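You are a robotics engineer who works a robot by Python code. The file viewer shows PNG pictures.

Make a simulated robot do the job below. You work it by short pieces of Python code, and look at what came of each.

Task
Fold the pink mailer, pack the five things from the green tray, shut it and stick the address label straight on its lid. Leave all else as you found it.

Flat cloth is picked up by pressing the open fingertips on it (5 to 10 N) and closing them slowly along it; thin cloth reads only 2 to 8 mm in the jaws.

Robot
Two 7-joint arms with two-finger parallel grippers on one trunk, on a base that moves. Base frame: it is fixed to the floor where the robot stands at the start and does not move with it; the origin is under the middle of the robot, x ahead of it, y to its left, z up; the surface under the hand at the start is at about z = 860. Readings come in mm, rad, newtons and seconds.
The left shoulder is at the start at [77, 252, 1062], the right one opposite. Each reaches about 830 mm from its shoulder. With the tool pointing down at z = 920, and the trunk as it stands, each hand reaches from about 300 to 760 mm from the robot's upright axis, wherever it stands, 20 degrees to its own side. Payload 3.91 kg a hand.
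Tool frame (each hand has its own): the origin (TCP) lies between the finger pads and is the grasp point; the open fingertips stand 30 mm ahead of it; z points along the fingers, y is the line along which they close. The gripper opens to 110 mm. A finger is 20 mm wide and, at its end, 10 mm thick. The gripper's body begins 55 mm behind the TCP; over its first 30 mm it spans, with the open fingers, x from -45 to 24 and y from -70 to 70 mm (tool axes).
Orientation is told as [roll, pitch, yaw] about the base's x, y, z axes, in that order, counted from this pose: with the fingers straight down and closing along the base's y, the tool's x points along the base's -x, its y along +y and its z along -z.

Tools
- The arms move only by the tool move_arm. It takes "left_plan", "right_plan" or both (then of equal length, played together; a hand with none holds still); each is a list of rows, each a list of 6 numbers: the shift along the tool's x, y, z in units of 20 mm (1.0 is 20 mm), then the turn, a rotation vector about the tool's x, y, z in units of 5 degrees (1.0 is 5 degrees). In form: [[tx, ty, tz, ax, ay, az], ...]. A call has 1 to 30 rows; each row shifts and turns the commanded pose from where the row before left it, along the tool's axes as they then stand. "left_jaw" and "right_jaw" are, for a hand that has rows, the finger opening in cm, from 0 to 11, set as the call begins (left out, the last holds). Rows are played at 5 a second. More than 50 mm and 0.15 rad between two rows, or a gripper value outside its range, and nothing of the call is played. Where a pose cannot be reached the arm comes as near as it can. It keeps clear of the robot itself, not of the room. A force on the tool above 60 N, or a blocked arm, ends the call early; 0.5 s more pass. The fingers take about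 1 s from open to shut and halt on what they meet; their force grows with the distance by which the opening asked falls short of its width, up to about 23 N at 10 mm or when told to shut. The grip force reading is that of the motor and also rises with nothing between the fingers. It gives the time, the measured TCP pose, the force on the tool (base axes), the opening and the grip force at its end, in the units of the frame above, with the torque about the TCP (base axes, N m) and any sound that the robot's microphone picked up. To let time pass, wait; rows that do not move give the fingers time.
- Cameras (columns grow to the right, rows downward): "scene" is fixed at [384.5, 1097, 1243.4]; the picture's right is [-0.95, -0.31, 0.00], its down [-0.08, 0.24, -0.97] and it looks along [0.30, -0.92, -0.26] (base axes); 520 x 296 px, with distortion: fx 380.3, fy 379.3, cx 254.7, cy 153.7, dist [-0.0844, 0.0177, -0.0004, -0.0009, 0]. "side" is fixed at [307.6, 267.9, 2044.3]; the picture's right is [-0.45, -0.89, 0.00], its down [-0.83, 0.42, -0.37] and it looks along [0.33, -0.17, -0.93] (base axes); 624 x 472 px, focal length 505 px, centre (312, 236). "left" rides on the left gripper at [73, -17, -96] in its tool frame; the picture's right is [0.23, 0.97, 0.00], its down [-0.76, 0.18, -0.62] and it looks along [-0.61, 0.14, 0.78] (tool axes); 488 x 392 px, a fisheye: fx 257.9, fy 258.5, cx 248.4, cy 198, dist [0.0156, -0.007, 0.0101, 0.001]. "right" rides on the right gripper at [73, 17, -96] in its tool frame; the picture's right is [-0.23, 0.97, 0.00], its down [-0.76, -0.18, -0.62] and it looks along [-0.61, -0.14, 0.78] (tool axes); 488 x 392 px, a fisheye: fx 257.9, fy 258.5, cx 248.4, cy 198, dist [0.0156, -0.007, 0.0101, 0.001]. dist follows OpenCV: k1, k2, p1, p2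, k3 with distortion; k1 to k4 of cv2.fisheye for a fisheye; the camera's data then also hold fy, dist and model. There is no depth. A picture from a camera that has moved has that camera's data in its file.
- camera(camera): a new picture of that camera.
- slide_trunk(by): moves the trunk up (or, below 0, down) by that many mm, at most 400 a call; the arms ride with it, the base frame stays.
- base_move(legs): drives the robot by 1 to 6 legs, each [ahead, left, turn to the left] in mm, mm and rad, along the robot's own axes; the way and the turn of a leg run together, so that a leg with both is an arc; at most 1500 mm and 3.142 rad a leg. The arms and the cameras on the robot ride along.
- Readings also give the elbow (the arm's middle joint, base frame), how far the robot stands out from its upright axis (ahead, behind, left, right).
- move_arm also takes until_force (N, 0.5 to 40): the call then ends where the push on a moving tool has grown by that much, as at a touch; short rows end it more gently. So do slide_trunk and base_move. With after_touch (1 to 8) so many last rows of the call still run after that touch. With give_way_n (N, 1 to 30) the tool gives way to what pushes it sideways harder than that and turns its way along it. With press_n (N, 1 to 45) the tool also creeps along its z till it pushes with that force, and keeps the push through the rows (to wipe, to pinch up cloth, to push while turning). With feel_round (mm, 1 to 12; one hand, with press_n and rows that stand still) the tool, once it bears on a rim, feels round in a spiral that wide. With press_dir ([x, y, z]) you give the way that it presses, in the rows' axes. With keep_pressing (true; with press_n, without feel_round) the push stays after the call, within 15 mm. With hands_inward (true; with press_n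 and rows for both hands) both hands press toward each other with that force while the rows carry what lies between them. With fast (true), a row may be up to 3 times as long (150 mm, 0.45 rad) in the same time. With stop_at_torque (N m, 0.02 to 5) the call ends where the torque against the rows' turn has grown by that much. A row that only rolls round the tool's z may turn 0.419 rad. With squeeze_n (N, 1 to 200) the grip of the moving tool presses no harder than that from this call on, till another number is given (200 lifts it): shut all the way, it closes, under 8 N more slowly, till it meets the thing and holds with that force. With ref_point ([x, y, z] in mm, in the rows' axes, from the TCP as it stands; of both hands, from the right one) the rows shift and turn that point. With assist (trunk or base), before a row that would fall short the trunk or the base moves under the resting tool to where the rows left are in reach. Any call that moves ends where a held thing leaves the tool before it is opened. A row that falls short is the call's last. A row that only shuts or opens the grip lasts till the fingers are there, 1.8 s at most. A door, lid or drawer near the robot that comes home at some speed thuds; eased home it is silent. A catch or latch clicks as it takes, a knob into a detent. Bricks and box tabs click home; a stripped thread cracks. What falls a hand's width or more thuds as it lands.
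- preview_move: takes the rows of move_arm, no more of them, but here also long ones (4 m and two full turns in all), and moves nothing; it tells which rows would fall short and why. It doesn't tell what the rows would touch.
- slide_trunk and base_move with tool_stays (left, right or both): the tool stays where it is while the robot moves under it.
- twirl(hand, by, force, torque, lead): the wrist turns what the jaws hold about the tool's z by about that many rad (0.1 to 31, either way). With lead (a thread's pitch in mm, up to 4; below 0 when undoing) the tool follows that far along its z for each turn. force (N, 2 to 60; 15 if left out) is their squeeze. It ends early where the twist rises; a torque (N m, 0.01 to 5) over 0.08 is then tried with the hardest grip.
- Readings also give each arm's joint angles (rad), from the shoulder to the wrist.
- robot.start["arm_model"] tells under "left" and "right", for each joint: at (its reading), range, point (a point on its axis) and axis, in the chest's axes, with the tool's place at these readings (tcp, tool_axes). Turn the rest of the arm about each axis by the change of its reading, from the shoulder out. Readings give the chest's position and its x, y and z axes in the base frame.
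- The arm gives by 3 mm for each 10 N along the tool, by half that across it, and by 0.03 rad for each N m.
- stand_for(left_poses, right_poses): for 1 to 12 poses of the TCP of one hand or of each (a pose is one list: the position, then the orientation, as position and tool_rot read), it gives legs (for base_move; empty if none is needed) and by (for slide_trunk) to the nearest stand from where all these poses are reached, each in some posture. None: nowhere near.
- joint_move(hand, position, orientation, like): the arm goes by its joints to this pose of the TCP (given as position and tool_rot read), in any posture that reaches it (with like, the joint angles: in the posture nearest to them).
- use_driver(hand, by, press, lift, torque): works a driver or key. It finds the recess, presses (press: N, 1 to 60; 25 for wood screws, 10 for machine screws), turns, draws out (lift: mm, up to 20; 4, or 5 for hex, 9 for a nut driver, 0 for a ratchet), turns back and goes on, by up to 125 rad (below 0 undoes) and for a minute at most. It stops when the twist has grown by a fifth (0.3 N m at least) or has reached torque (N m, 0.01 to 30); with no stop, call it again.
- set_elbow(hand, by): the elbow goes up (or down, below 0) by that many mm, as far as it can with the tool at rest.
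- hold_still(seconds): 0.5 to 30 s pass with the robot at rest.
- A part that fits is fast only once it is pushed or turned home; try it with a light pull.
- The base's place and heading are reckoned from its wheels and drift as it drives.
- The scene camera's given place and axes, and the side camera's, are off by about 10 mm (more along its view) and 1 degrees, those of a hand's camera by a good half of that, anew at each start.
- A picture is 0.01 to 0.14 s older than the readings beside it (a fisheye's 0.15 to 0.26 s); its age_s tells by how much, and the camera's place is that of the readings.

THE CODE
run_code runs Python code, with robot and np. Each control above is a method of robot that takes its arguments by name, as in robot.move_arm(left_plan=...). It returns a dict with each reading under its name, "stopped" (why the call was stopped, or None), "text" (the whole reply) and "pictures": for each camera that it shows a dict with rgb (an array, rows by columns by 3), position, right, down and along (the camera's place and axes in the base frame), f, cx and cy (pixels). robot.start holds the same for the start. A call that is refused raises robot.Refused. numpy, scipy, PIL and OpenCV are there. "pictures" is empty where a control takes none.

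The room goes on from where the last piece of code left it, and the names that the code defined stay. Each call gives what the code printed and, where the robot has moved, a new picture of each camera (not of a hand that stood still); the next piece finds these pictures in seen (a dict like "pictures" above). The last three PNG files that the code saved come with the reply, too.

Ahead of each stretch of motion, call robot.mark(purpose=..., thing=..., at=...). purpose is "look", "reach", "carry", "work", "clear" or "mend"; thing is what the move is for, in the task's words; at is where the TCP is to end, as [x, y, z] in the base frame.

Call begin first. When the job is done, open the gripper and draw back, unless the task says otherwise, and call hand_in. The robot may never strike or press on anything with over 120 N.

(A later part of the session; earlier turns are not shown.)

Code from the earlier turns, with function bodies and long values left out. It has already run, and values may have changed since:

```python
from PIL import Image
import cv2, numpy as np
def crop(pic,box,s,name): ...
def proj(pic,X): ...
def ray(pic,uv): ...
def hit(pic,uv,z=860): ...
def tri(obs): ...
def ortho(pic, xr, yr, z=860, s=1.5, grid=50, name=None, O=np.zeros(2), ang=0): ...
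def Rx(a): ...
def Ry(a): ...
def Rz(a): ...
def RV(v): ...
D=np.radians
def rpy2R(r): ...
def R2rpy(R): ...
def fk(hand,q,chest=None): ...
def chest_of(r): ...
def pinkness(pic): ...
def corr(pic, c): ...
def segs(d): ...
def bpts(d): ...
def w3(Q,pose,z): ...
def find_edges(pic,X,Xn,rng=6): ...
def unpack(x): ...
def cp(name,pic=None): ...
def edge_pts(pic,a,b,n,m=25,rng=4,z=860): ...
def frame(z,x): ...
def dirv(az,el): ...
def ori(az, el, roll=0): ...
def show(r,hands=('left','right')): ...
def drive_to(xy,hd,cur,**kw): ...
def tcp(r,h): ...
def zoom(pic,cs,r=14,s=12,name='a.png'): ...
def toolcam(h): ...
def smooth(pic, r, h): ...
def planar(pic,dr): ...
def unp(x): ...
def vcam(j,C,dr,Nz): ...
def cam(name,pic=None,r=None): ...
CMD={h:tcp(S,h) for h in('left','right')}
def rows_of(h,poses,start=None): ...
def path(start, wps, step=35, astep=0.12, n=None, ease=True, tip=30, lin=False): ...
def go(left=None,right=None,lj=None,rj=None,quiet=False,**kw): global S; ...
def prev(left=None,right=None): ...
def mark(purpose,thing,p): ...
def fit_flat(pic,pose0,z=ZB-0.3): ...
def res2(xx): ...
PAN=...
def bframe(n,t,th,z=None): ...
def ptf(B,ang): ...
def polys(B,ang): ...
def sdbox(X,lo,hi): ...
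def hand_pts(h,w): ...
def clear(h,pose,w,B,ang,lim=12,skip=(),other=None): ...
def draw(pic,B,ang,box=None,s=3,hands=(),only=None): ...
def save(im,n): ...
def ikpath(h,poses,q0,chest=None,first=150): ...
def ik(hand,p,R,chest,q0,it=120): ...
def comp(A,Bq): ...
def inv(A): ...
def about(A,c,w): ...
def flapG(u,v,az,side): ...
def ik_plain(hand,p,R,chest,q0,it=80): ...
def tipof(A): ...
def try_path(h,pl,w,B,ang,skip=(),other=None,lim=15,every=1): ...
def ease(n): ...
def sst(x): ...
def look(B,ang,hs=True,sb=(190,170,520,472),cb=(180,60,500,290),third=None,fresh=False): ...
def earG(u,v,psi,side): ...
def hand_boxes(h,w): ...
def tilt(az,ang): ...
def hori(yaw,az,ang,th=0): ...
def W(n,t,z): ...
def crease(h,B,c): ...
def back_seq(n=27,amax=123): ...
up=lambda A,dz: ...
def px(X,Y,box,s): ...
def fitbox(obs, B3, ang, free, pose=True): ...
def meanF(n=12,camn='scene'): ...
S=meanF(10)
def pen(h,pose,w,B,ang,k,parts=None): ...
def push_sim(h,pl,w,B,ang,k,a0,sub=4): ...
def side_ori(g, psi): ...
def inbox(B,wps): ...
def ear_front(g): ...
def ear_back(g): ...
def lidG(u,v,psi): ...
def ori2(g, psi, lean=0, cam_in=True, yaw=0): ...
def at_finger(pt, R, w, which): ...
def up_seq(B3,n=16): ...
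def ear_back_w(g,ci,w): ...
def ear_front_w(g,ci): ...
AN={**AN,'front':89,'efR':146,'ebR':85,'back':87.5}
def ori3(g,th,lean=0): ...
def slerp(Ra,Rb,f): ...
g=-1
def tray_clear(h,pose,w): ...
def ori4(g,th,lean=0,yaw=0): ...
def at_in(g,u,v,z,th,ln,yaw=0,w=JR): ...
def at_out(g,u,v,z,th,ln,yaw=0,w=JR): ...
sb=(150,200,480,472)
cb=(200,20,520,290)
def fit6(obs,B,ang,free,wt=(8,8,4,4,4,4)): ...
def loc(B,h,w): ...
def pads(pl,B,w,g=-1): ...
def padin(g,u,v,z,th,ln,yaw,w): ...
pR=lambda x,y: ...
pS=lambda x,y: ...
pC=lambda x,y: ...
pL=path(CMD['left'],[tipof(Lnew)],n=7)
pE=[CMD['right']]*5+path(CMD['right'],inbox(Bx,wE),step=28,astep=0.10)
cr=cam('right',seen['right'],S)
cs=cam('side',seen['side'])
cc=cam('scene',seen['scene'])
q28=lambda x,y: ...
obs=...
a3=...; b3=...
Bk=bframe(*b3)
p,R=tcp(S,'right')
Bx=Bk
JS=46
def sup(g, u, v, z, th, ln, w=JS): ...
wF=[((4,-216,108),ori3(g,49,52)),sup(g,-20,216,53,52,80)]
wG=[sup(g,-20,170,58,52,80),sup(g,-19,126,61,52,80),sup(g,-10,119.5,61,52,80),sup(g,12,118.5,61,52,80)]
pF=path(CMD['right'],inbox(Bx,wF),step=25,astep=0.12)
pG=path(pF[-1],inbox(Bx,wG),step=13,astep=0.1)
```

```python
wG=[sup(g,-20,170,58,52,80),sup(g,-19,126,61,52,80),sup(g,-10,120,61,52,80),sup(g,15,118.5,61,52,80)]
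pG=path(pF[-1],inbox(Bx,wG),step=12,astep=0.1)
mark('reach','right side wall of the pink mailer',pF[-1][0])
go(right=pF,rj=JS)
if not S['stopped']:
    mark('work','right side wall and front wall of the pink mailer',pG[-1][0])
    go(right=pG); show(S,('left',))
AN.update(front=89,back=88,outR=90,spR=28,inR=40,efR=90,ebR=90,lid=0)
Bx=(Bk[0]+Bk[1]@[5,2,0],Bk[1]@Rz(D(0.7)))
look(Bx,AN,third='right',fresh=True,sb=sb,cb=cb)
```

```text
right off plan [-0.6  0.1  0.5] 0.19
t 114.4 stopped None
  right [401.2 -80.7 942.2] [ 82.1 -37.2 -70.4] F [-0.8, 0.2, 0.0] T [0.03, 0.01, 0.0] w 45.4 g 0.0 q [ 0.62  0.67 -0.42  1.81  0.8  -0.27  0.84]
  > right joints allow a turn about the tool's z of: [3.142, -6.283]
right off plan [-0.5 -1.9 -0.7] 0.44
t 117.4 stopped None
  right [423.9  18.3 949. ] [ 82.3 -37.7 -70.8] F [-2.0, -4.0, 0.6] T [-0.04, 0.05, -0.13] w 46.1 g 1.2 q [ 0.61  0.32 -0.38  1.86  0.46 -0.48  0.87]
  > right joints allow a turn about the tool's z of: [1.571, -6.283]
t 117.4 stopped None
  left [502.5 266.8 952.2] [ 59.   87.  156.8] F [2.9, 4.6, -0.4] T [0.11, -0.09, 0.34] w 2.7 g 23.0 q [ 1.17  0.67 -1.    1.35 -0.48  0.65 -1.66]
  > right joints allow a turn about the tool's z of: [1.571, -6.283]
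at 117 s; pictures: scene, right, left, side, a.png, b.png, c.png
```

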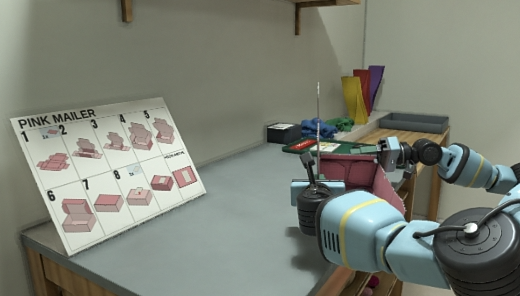

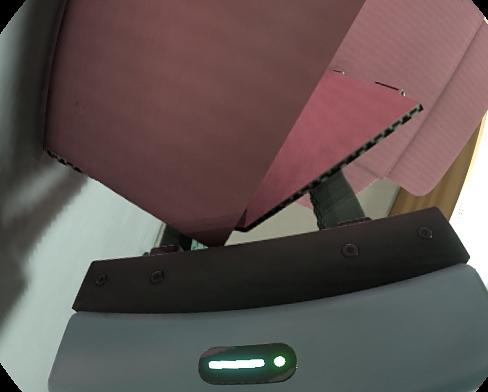

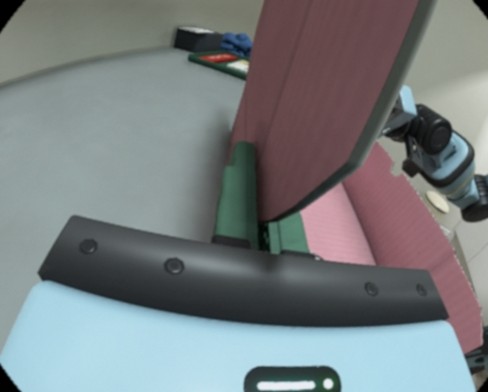

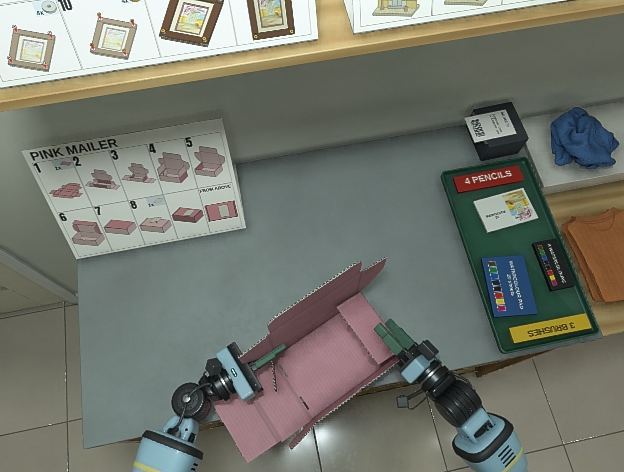

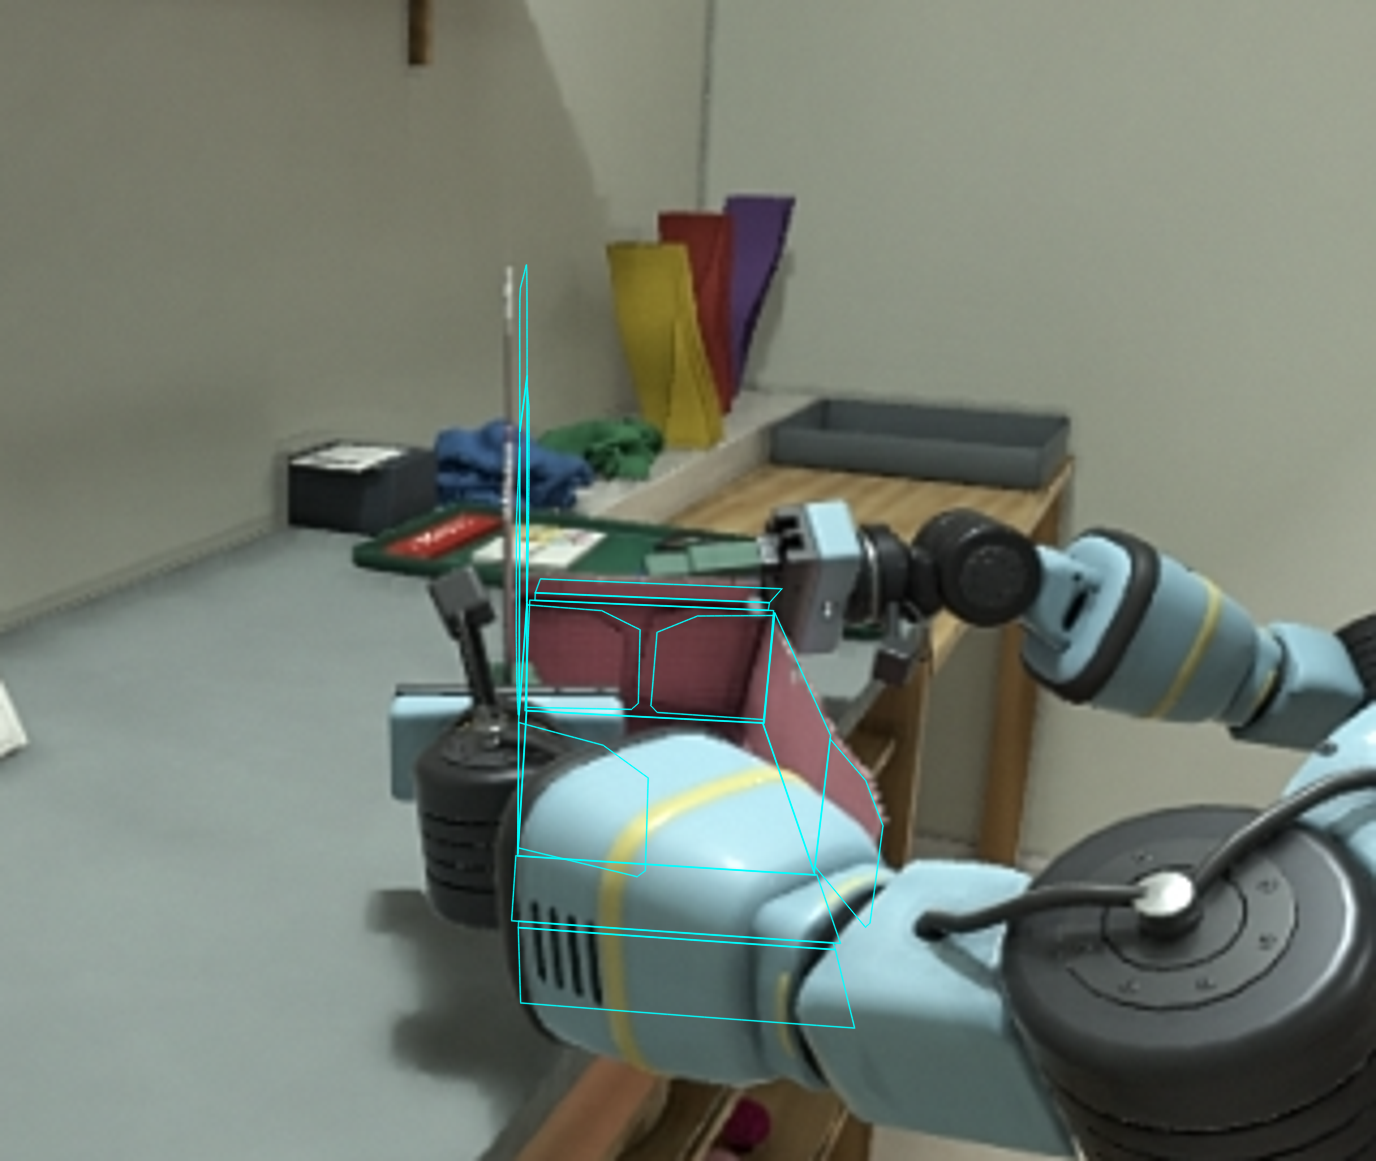

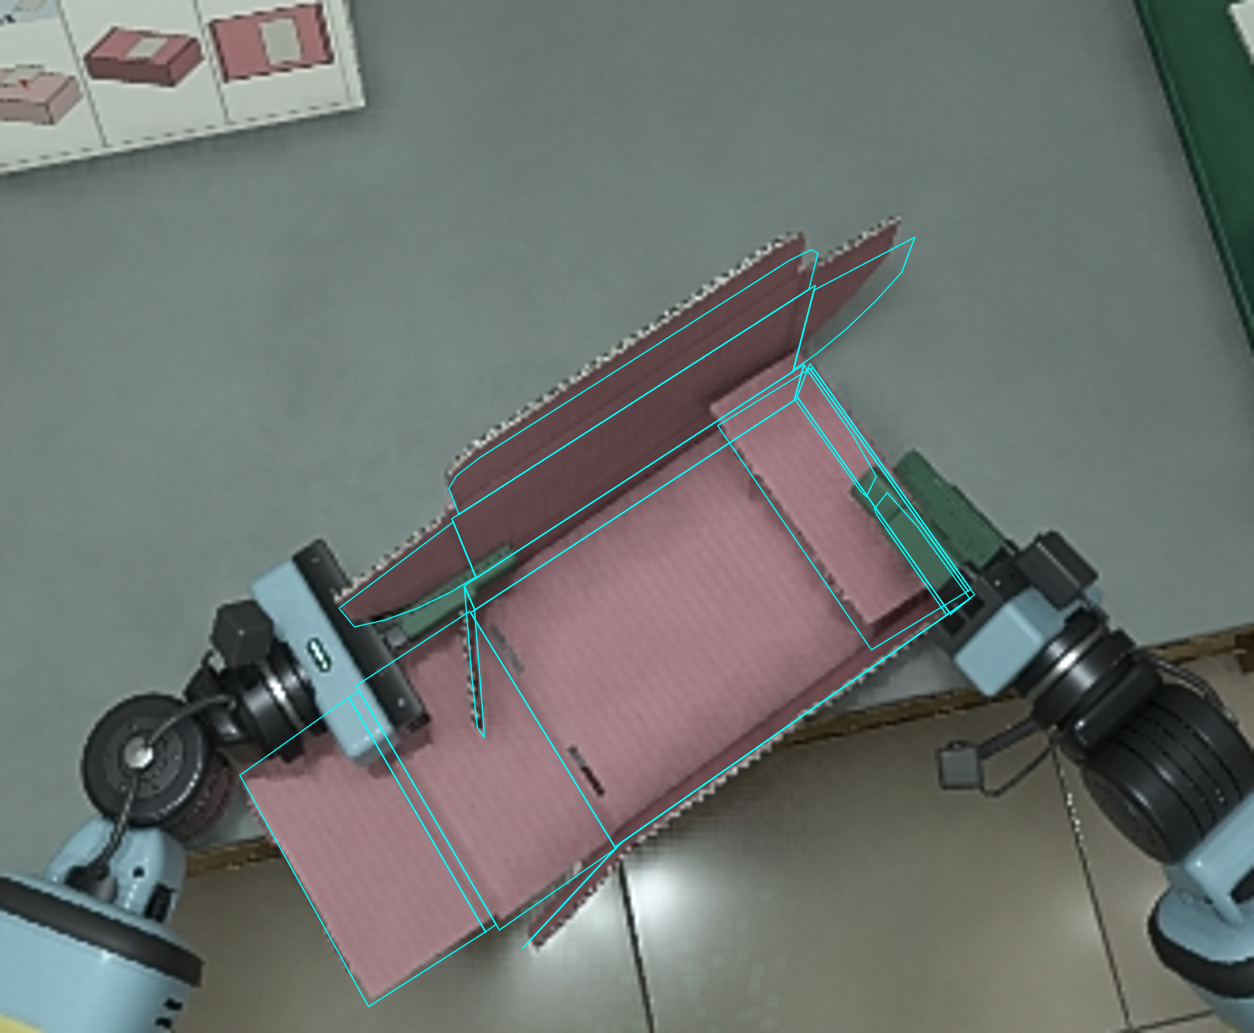

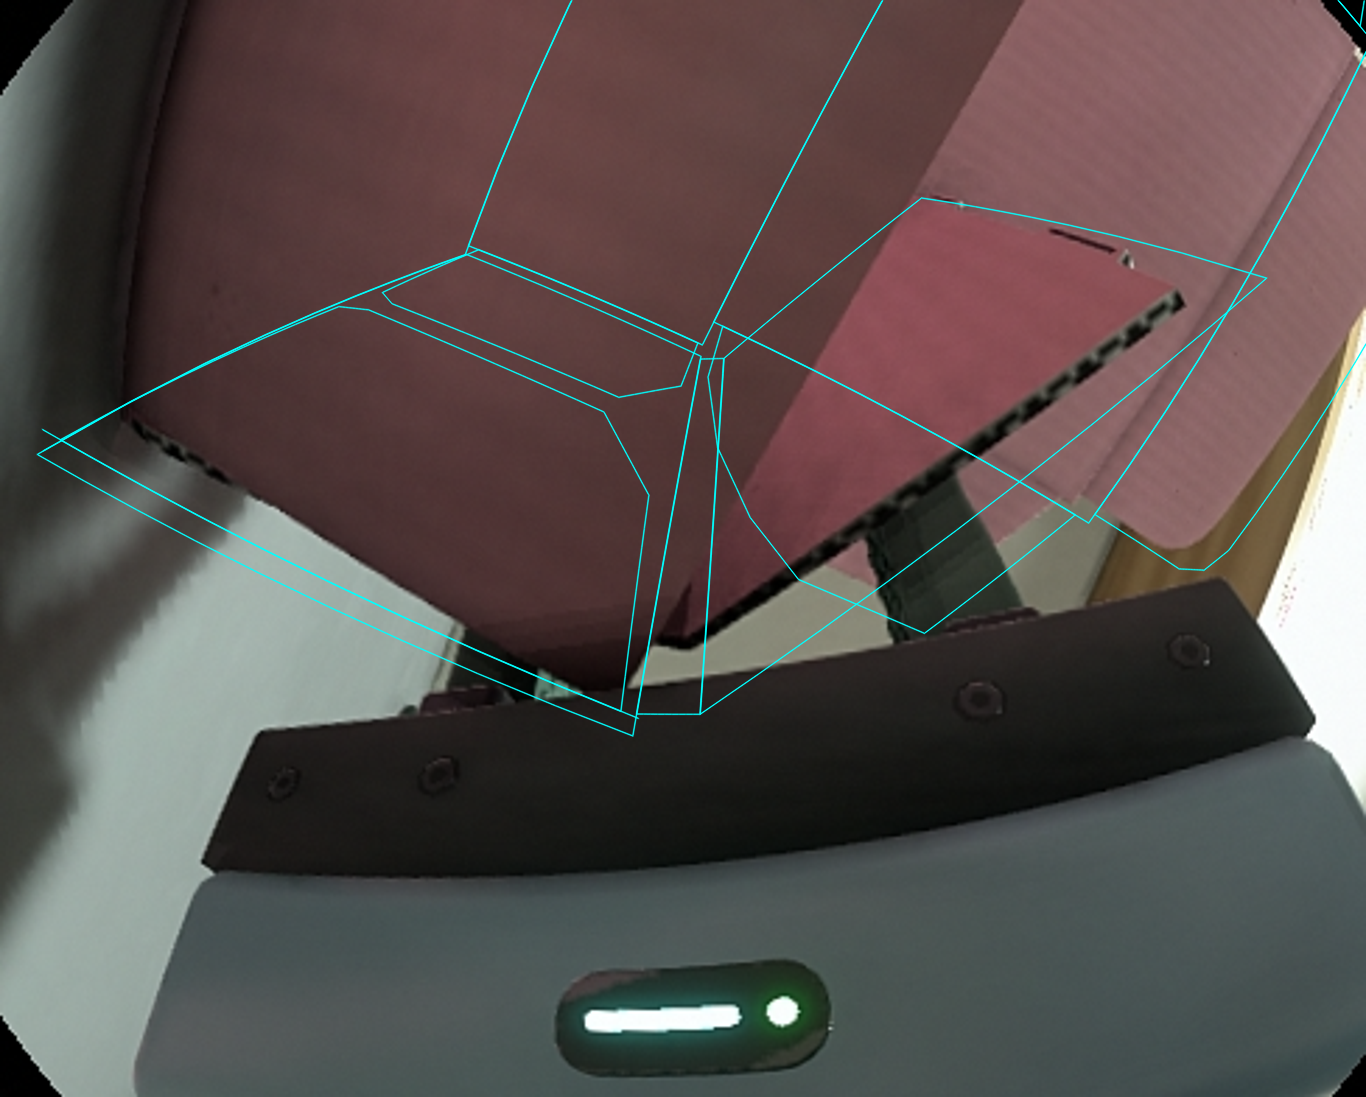

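```python
Image.fromarray(seen['side']['rgb'][245:470,195:435]).resize((1440,1350),Image.LANCZOS).save('b.png')
Image.fromarray(seen['scene']['rgb'][120:220,300:420]).resize((1440,1200),Image.LANCZOS).save('c.png')
Image.fromarray(seen['right']['rgb'][120:280,20:300]).resize((1400,800),Image.LANCZOS).save('a.png')
```

```text
at 117 s; pictures: b.png, c.png, a.png
```

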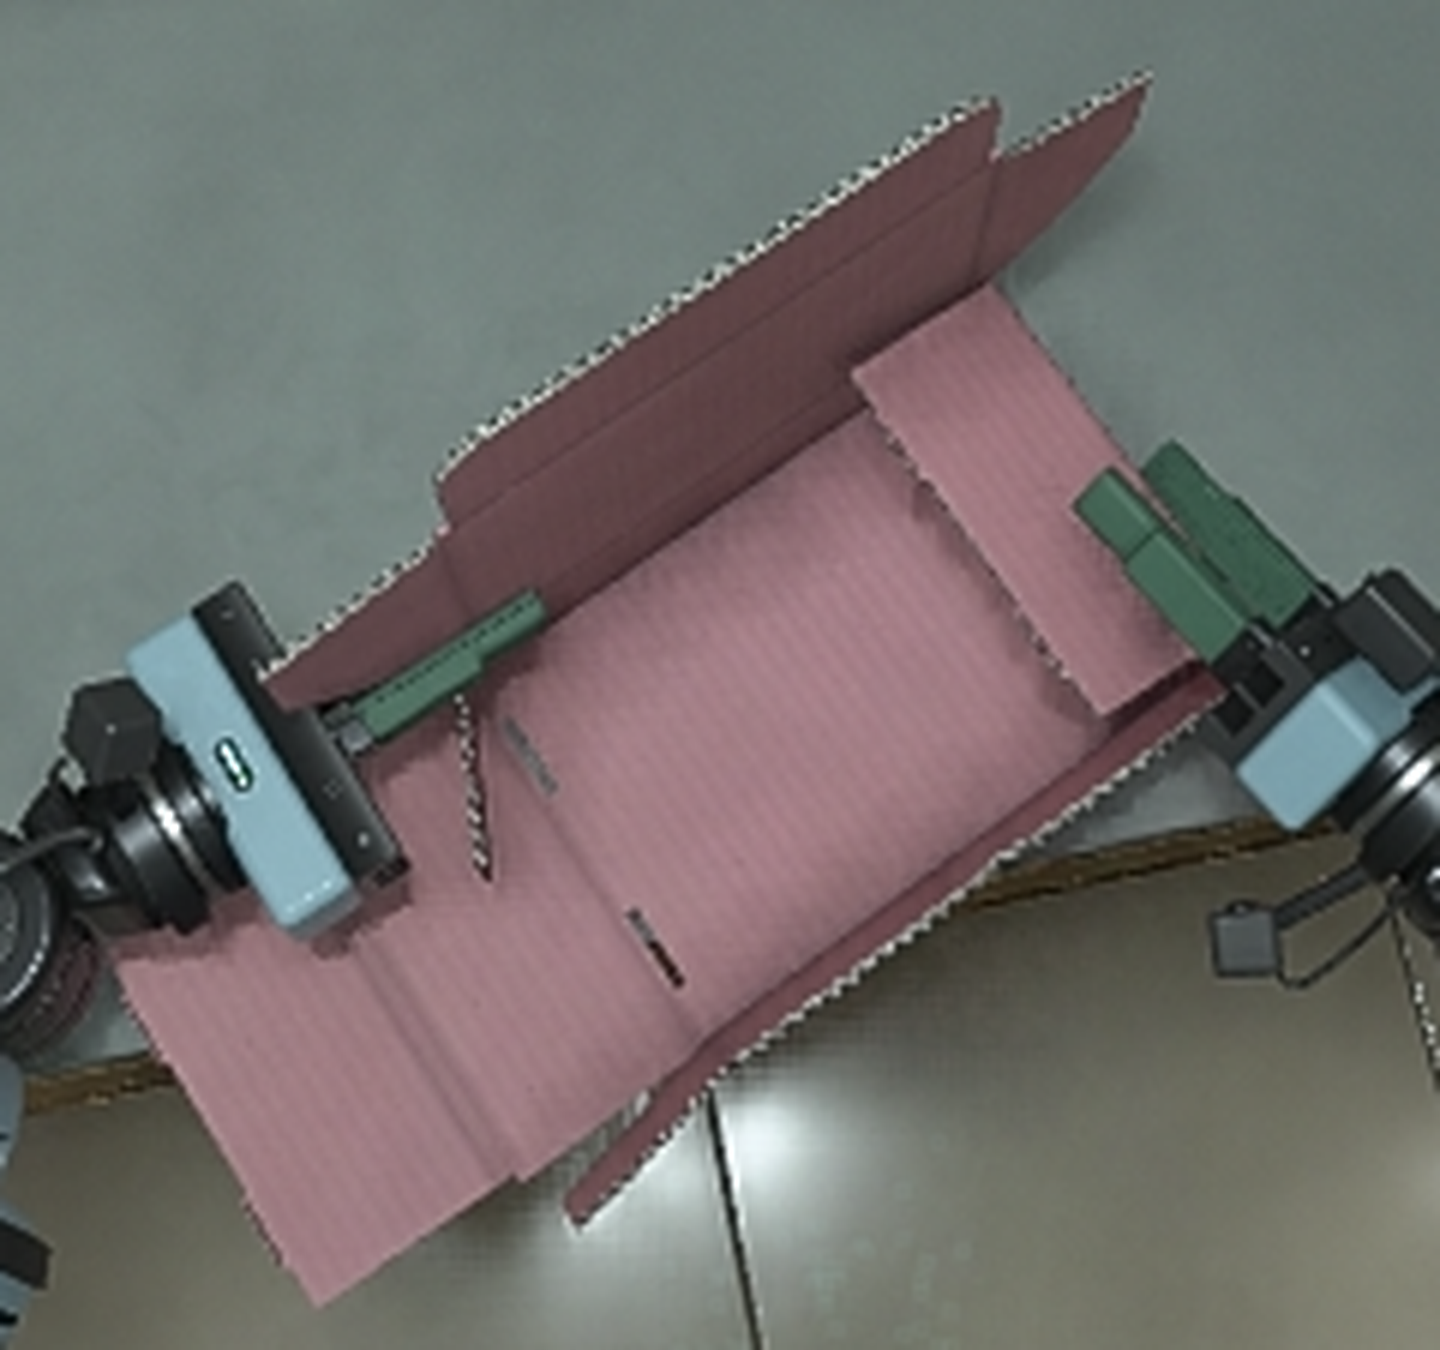

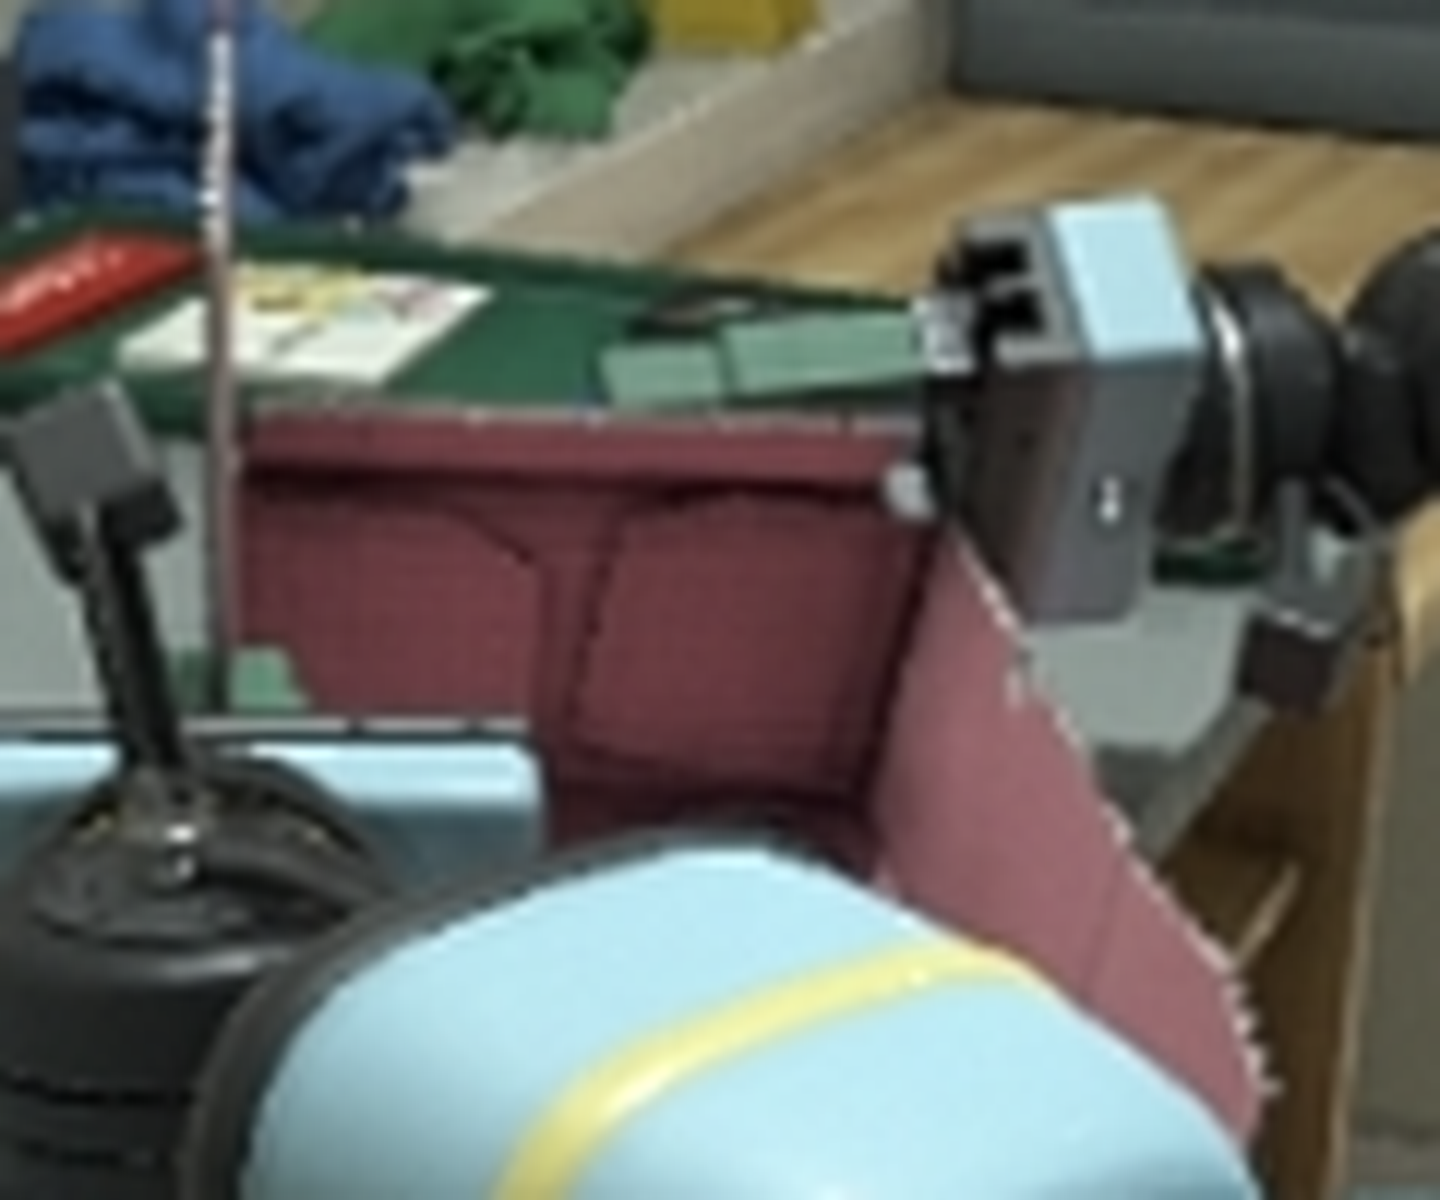

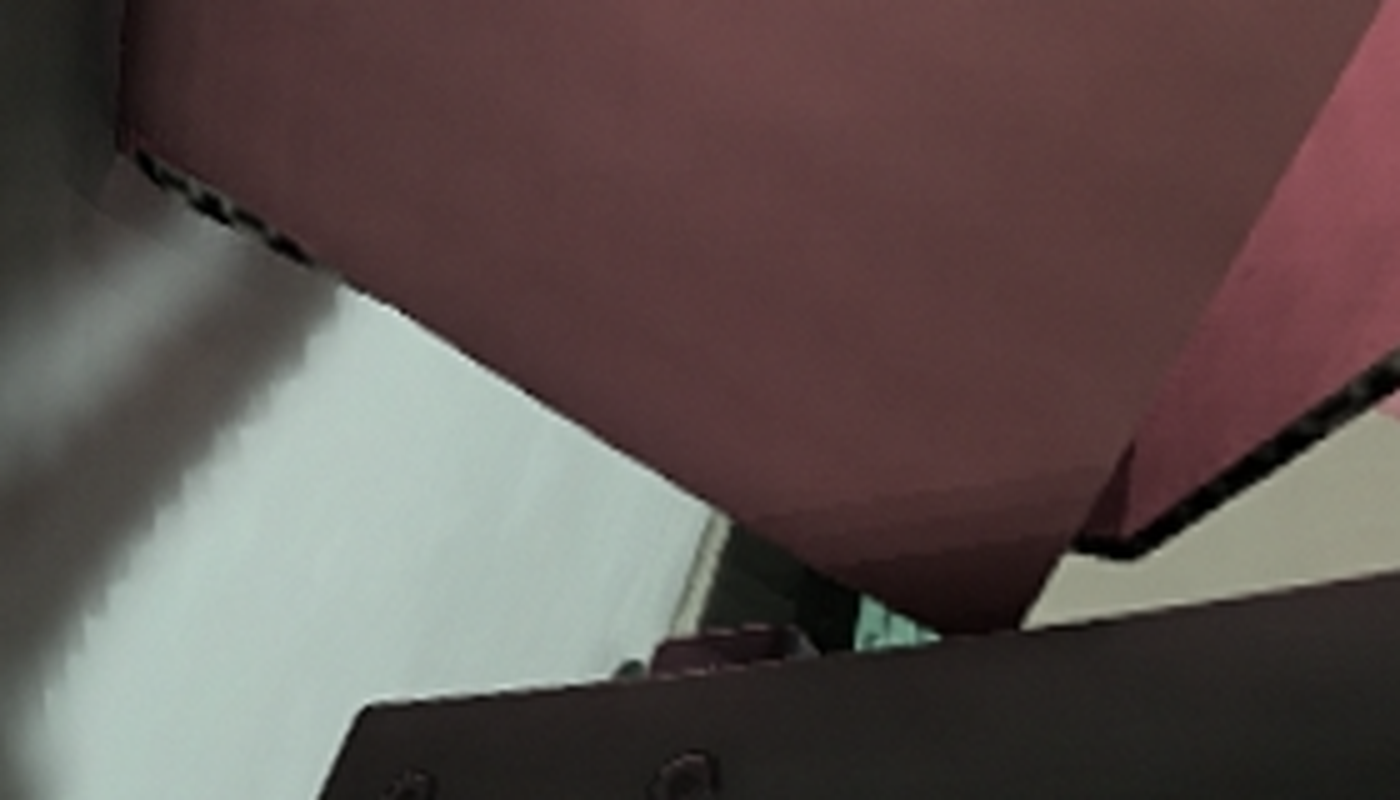

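```python
cr=cam('right',seen['right'],S); cs=cam('side',seen['side']); cc=cam('scene',seen['scene'])
pR=lambda x,y:np.array([20+x/5-0.5,120+y/5-0.5]); pS=lambda x,y:np.array([195+x/6-0.5,245+y/6-0.5]); pC=lambda x,y:np.array([300+x/12-0.5,120+y/12-0.5])
obs=[(cr,'front',(-79,-117.5),pR(128,135)),(cr,'inR',(-73.5,-281.5),q28(1180,295)),(cr,'inR',(-76.5,-206.5),pR(1130,548)),
 (cs,'inR',(73.5,-281.5),pS(851,373)),(cs,'inR',(-73.5,-281.5),pS(1102,717)),(cs,'inR',(76.5,-206.5),pS(988,285)),(cs,'outL',(-80,199.5),pS(523,1183)),(cs,'inL',(-73.5,281.5),pS(320,1308)),(cs,'bot',(-41,114.3),pS(657,947)),(cs,'bot',(41,114.3),pS(530,756)),(cs,'front',(-157.5,117.5),pS(728,1068)),(cs,'front',(-157.5,-80),pS(1195,722)),
 (cs,'lid',(311.5,-109.5),pS(997,158)),(cs,'lid',(311.5,109.5),pS(445,530)),(cc,'front',(-157.5,-117.5),pC(950,520)),(cc,'front',(-79,-117.5),pC(862,810)),(cc,'efR',(-139,-192.5),pC(608,545)),(cc,'ebR',(139,-192.5),pC(541,565))]
b3,a3=fitbox(obs[:11]+obs[12:],np.array([390,241,23.]),{**AN,'front':80,'back':90},['outR','spR','inR','front','back','lid'])
Bk=bframe(*b3); loc(Bk,'right',JS); loc(Bk,'left',2.6)
print((Bk[1].T@tcp(S,'right')[1]).round(2)); print('F R',(np.array(S['right_contact_force'])@Bk[1]).round(1),'F L',(np.array(S['left_contact_force'])@Bk[1]).round(1))
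T=ptf(Bk,a3); p,R=tcp(S,'right')
for k,uv in(('front',(-157.5,-117.5)),('outR',(-80,-199.5)),('inR',(-76.5,-206.5)),('inR',(-73.5,-281.5))): X=T[k][0]+T[k][1]@np.r_[uv,0.]; print(k,((X-Bk[0])@Bk[1]).round(1),'in tool',((X-p)@R).round(1))
save(draw(cr,Bk,a3,None,2.8),'a.png'); save(draw(cc,Bk,a3,(300,120,420,220),12),'c.png')
```

```text
box [394.5 244.   23.8] {'outR': 89.4, 'spR': 43.0, 'inR': 23.8, 'front': 79.9, 'back': 91.4, 'lid': -3.1} res [-0.4, 0.1, 0.7, -0.2, -0.7, 0.9, -1.8, -0.3, -1.4, -0.6, -1.4, -0.8, -0.2, -0.7, -0.0, -0.1, -0.5, -0.8, -0.1, 0.1, 0.7, -0.8, -0.4, -0.1, -1.6, 2.4, -0.6, -1.0, -0.2, 0.2, 0.3, -2.3, -0.8, 0.5]
right tip [  -8.7 -114.2   84.5] pads [  -9.4 -128.4   66.5] [ -8.  -99.9 102.6] z [ 0.99  0.08 -0.11]
left tip [79.6 85.2 90.1] pads [80.9 85.2 90. ] [78.3 85.3 90.2] z [-0.03 -1.   -0.03]
[[-0.13  0.03  0.99]
 [ 0.78  0.62  0.08]
 [-0.61  0.78 -0.11]]
F R [-2.6 -3.6  0.6] F L [ 3.6  4.1 -0.4]
front [ -92.8 -117.5   77.3] in tool [ 12.9 -10.3 -52.9]
outR [ -80.  -121.4   79. ] in tool [  7.1 -11.  -40.7]
inR [ -76.5 -116.7   84.2] in tool [  7.2  -3.9 -37.3]
inR [-73.5 -48.1 114.6] in tool [ 41.7  62.5 -31.8]
at 117 s; pictures: a.png, c.png
```

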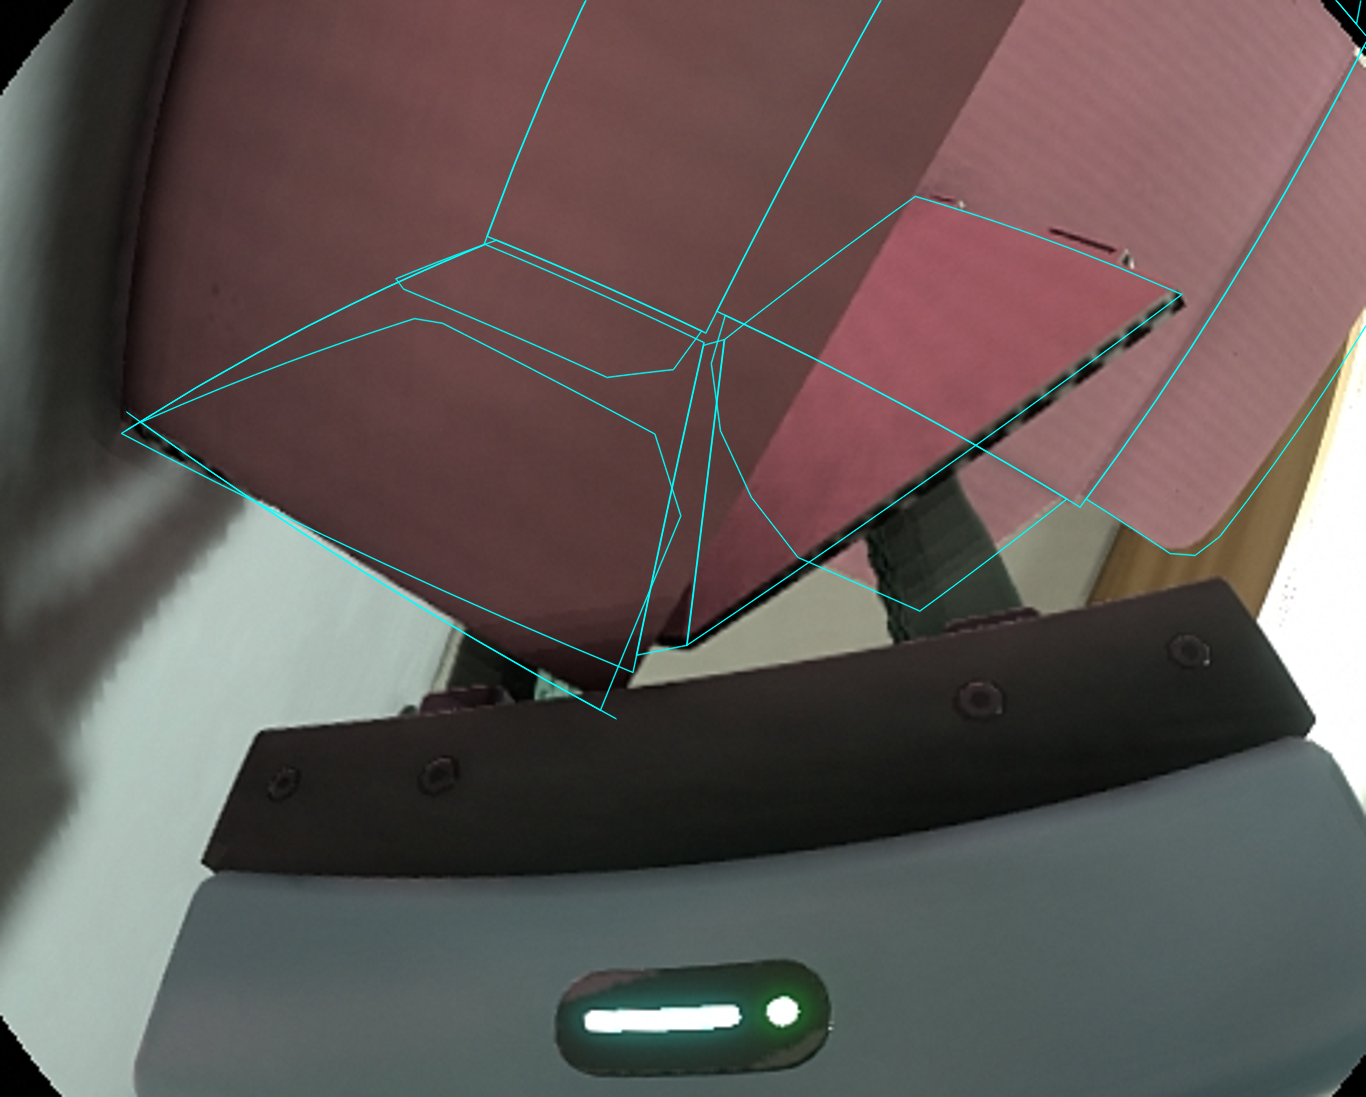

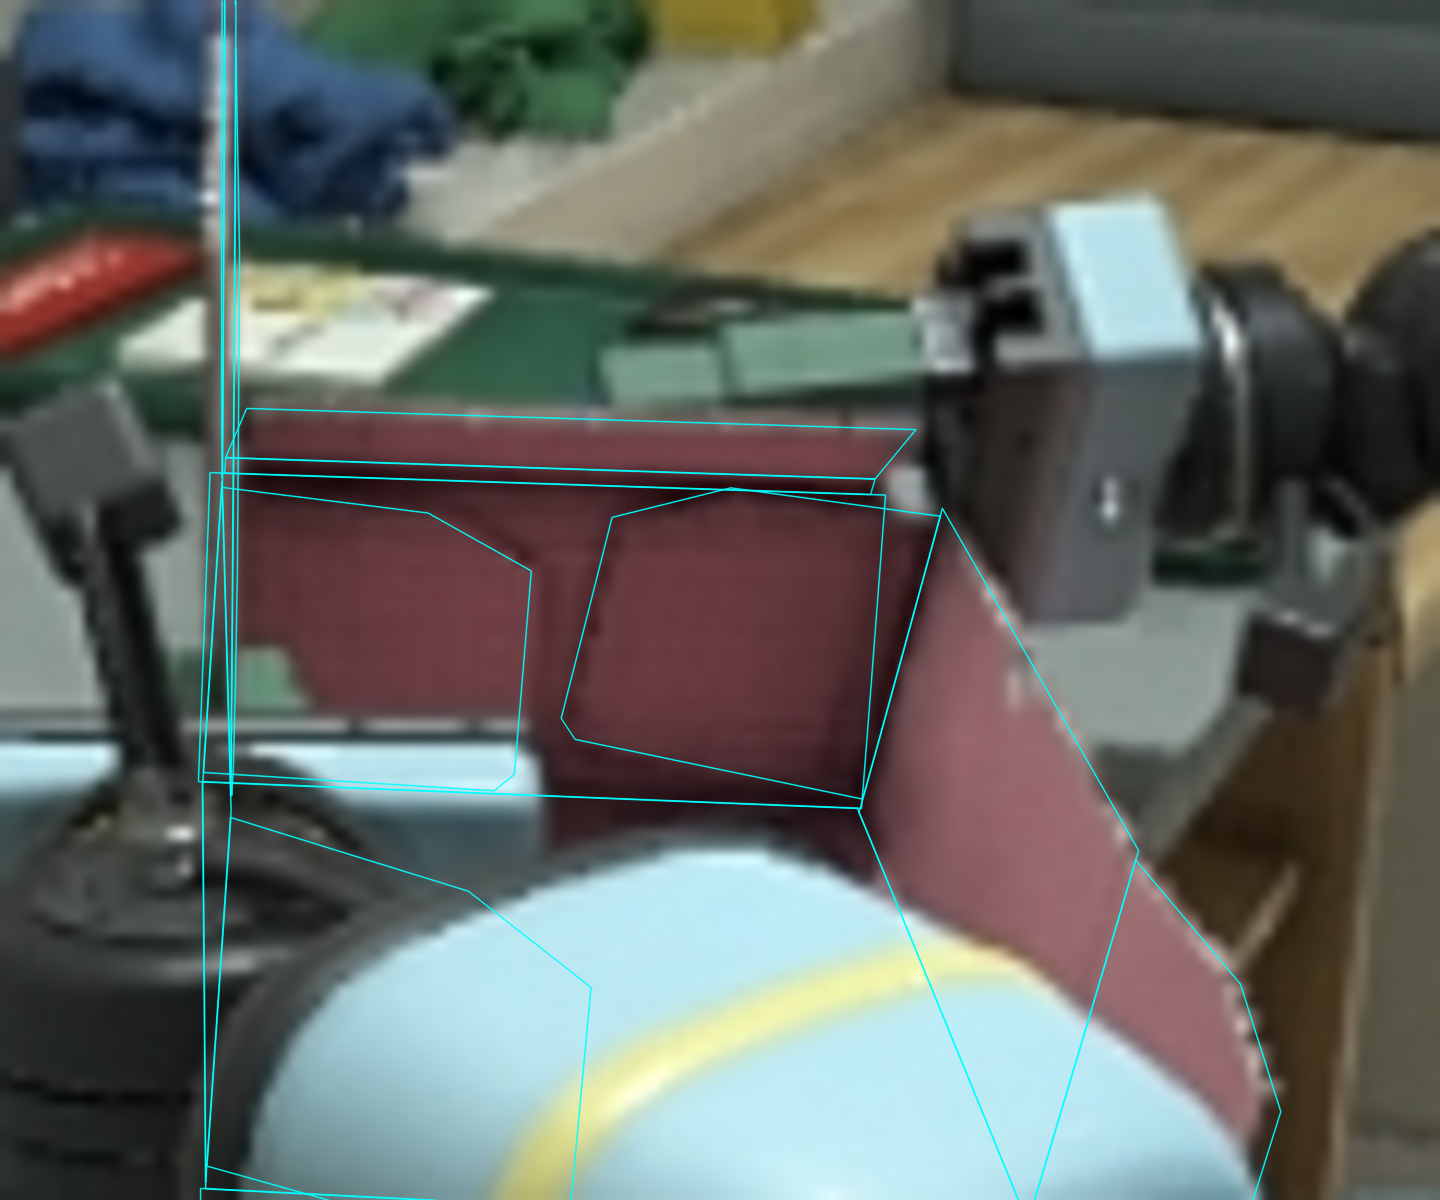

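```python
Bq=(Bk[0],Bk[1]@Rz(D(-1.5)))
R85=ori3(g,52,85)
wH=[((-9,-124,85),ori3(g,52,83)),((-5,-127,84),R85),((5,-126,84),R85),((8,-116,84.5),R85)]
pH=path(CMD['right'],inbox(Bq,wH),step=5,astep=0.05); pads(pH,Bk,JS)
print([clear('right',q,JS,Bk,a3,lim=16,skip=[(k,b) for k in PAN for b in 'fb'])[:1] for q in pH])
mark('work','front wall of the pink mailer',pH[-1][0])
go(right=pH); show(S,('left',))
AN.update(front=89,back=90,outR=89.5,spR=40,inR=27,lid=-2); Bx=Bk
look(Bx,AN,third='right',fresh=True,sb=sb,cb=cb)
```

```text
out [  -9. -129.   67.] in [  -8. -100.  103.]
   out [ -11. -132.   67.] in [ -10. -104.  103.]
   out [ -12. -136.   67.] in [ -11. -108.  103.]
   out [ -12. -139.   66.] in [ -11. -111.  103.]
   out [  -7. -141.   66.] in [  -6. -113.  102.]
   out [  -2. -141.   66.] in [  -1. -113.  102.]
   out [   2. -140.   66.] in [   2. -112.  102.]
   out [   3. -136.   66.] in [   4. -108.  102.]
   out [   4. -132.   66.] in [   5. -104.  103.]
   out [   5. -130.   66.] in [   5. -102.  103.]
[[], [], [], [], [], [], [], [], [], []]
right off plan [-0.1 -0.4  1.8] 0.38
t 119.8 stopped None
  right [437.1  19.5 949.2] [ 86.  -38.1 -75.7] F [-3.6, -2.6, 2.3] T [-0.05, -0.03, -0.11] w 46.1 g 0.7 q [ 0.61  0.25 -0.35  1.8   0.4  -0.42  0.84]
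  > right joints allow a turn about the tool's z of: [1.571, -6.283]
t 119.8 stopped None
  left [500.5 264.8 951.8] [ 59.2  87.  157.2] F [2.1, 3.0, 0.5] T [0.13, -0.06, 0.5] w 2.6 g 23.3 q [ 1.17  0.66 -1.01  1.35 -0.48  0.65 -1.66]
  > right joints allow a turn about the tool's z of: [1.571, -6.283]
at 120 s; pictures: scene, right, side, a.png, b.png, c.png
```

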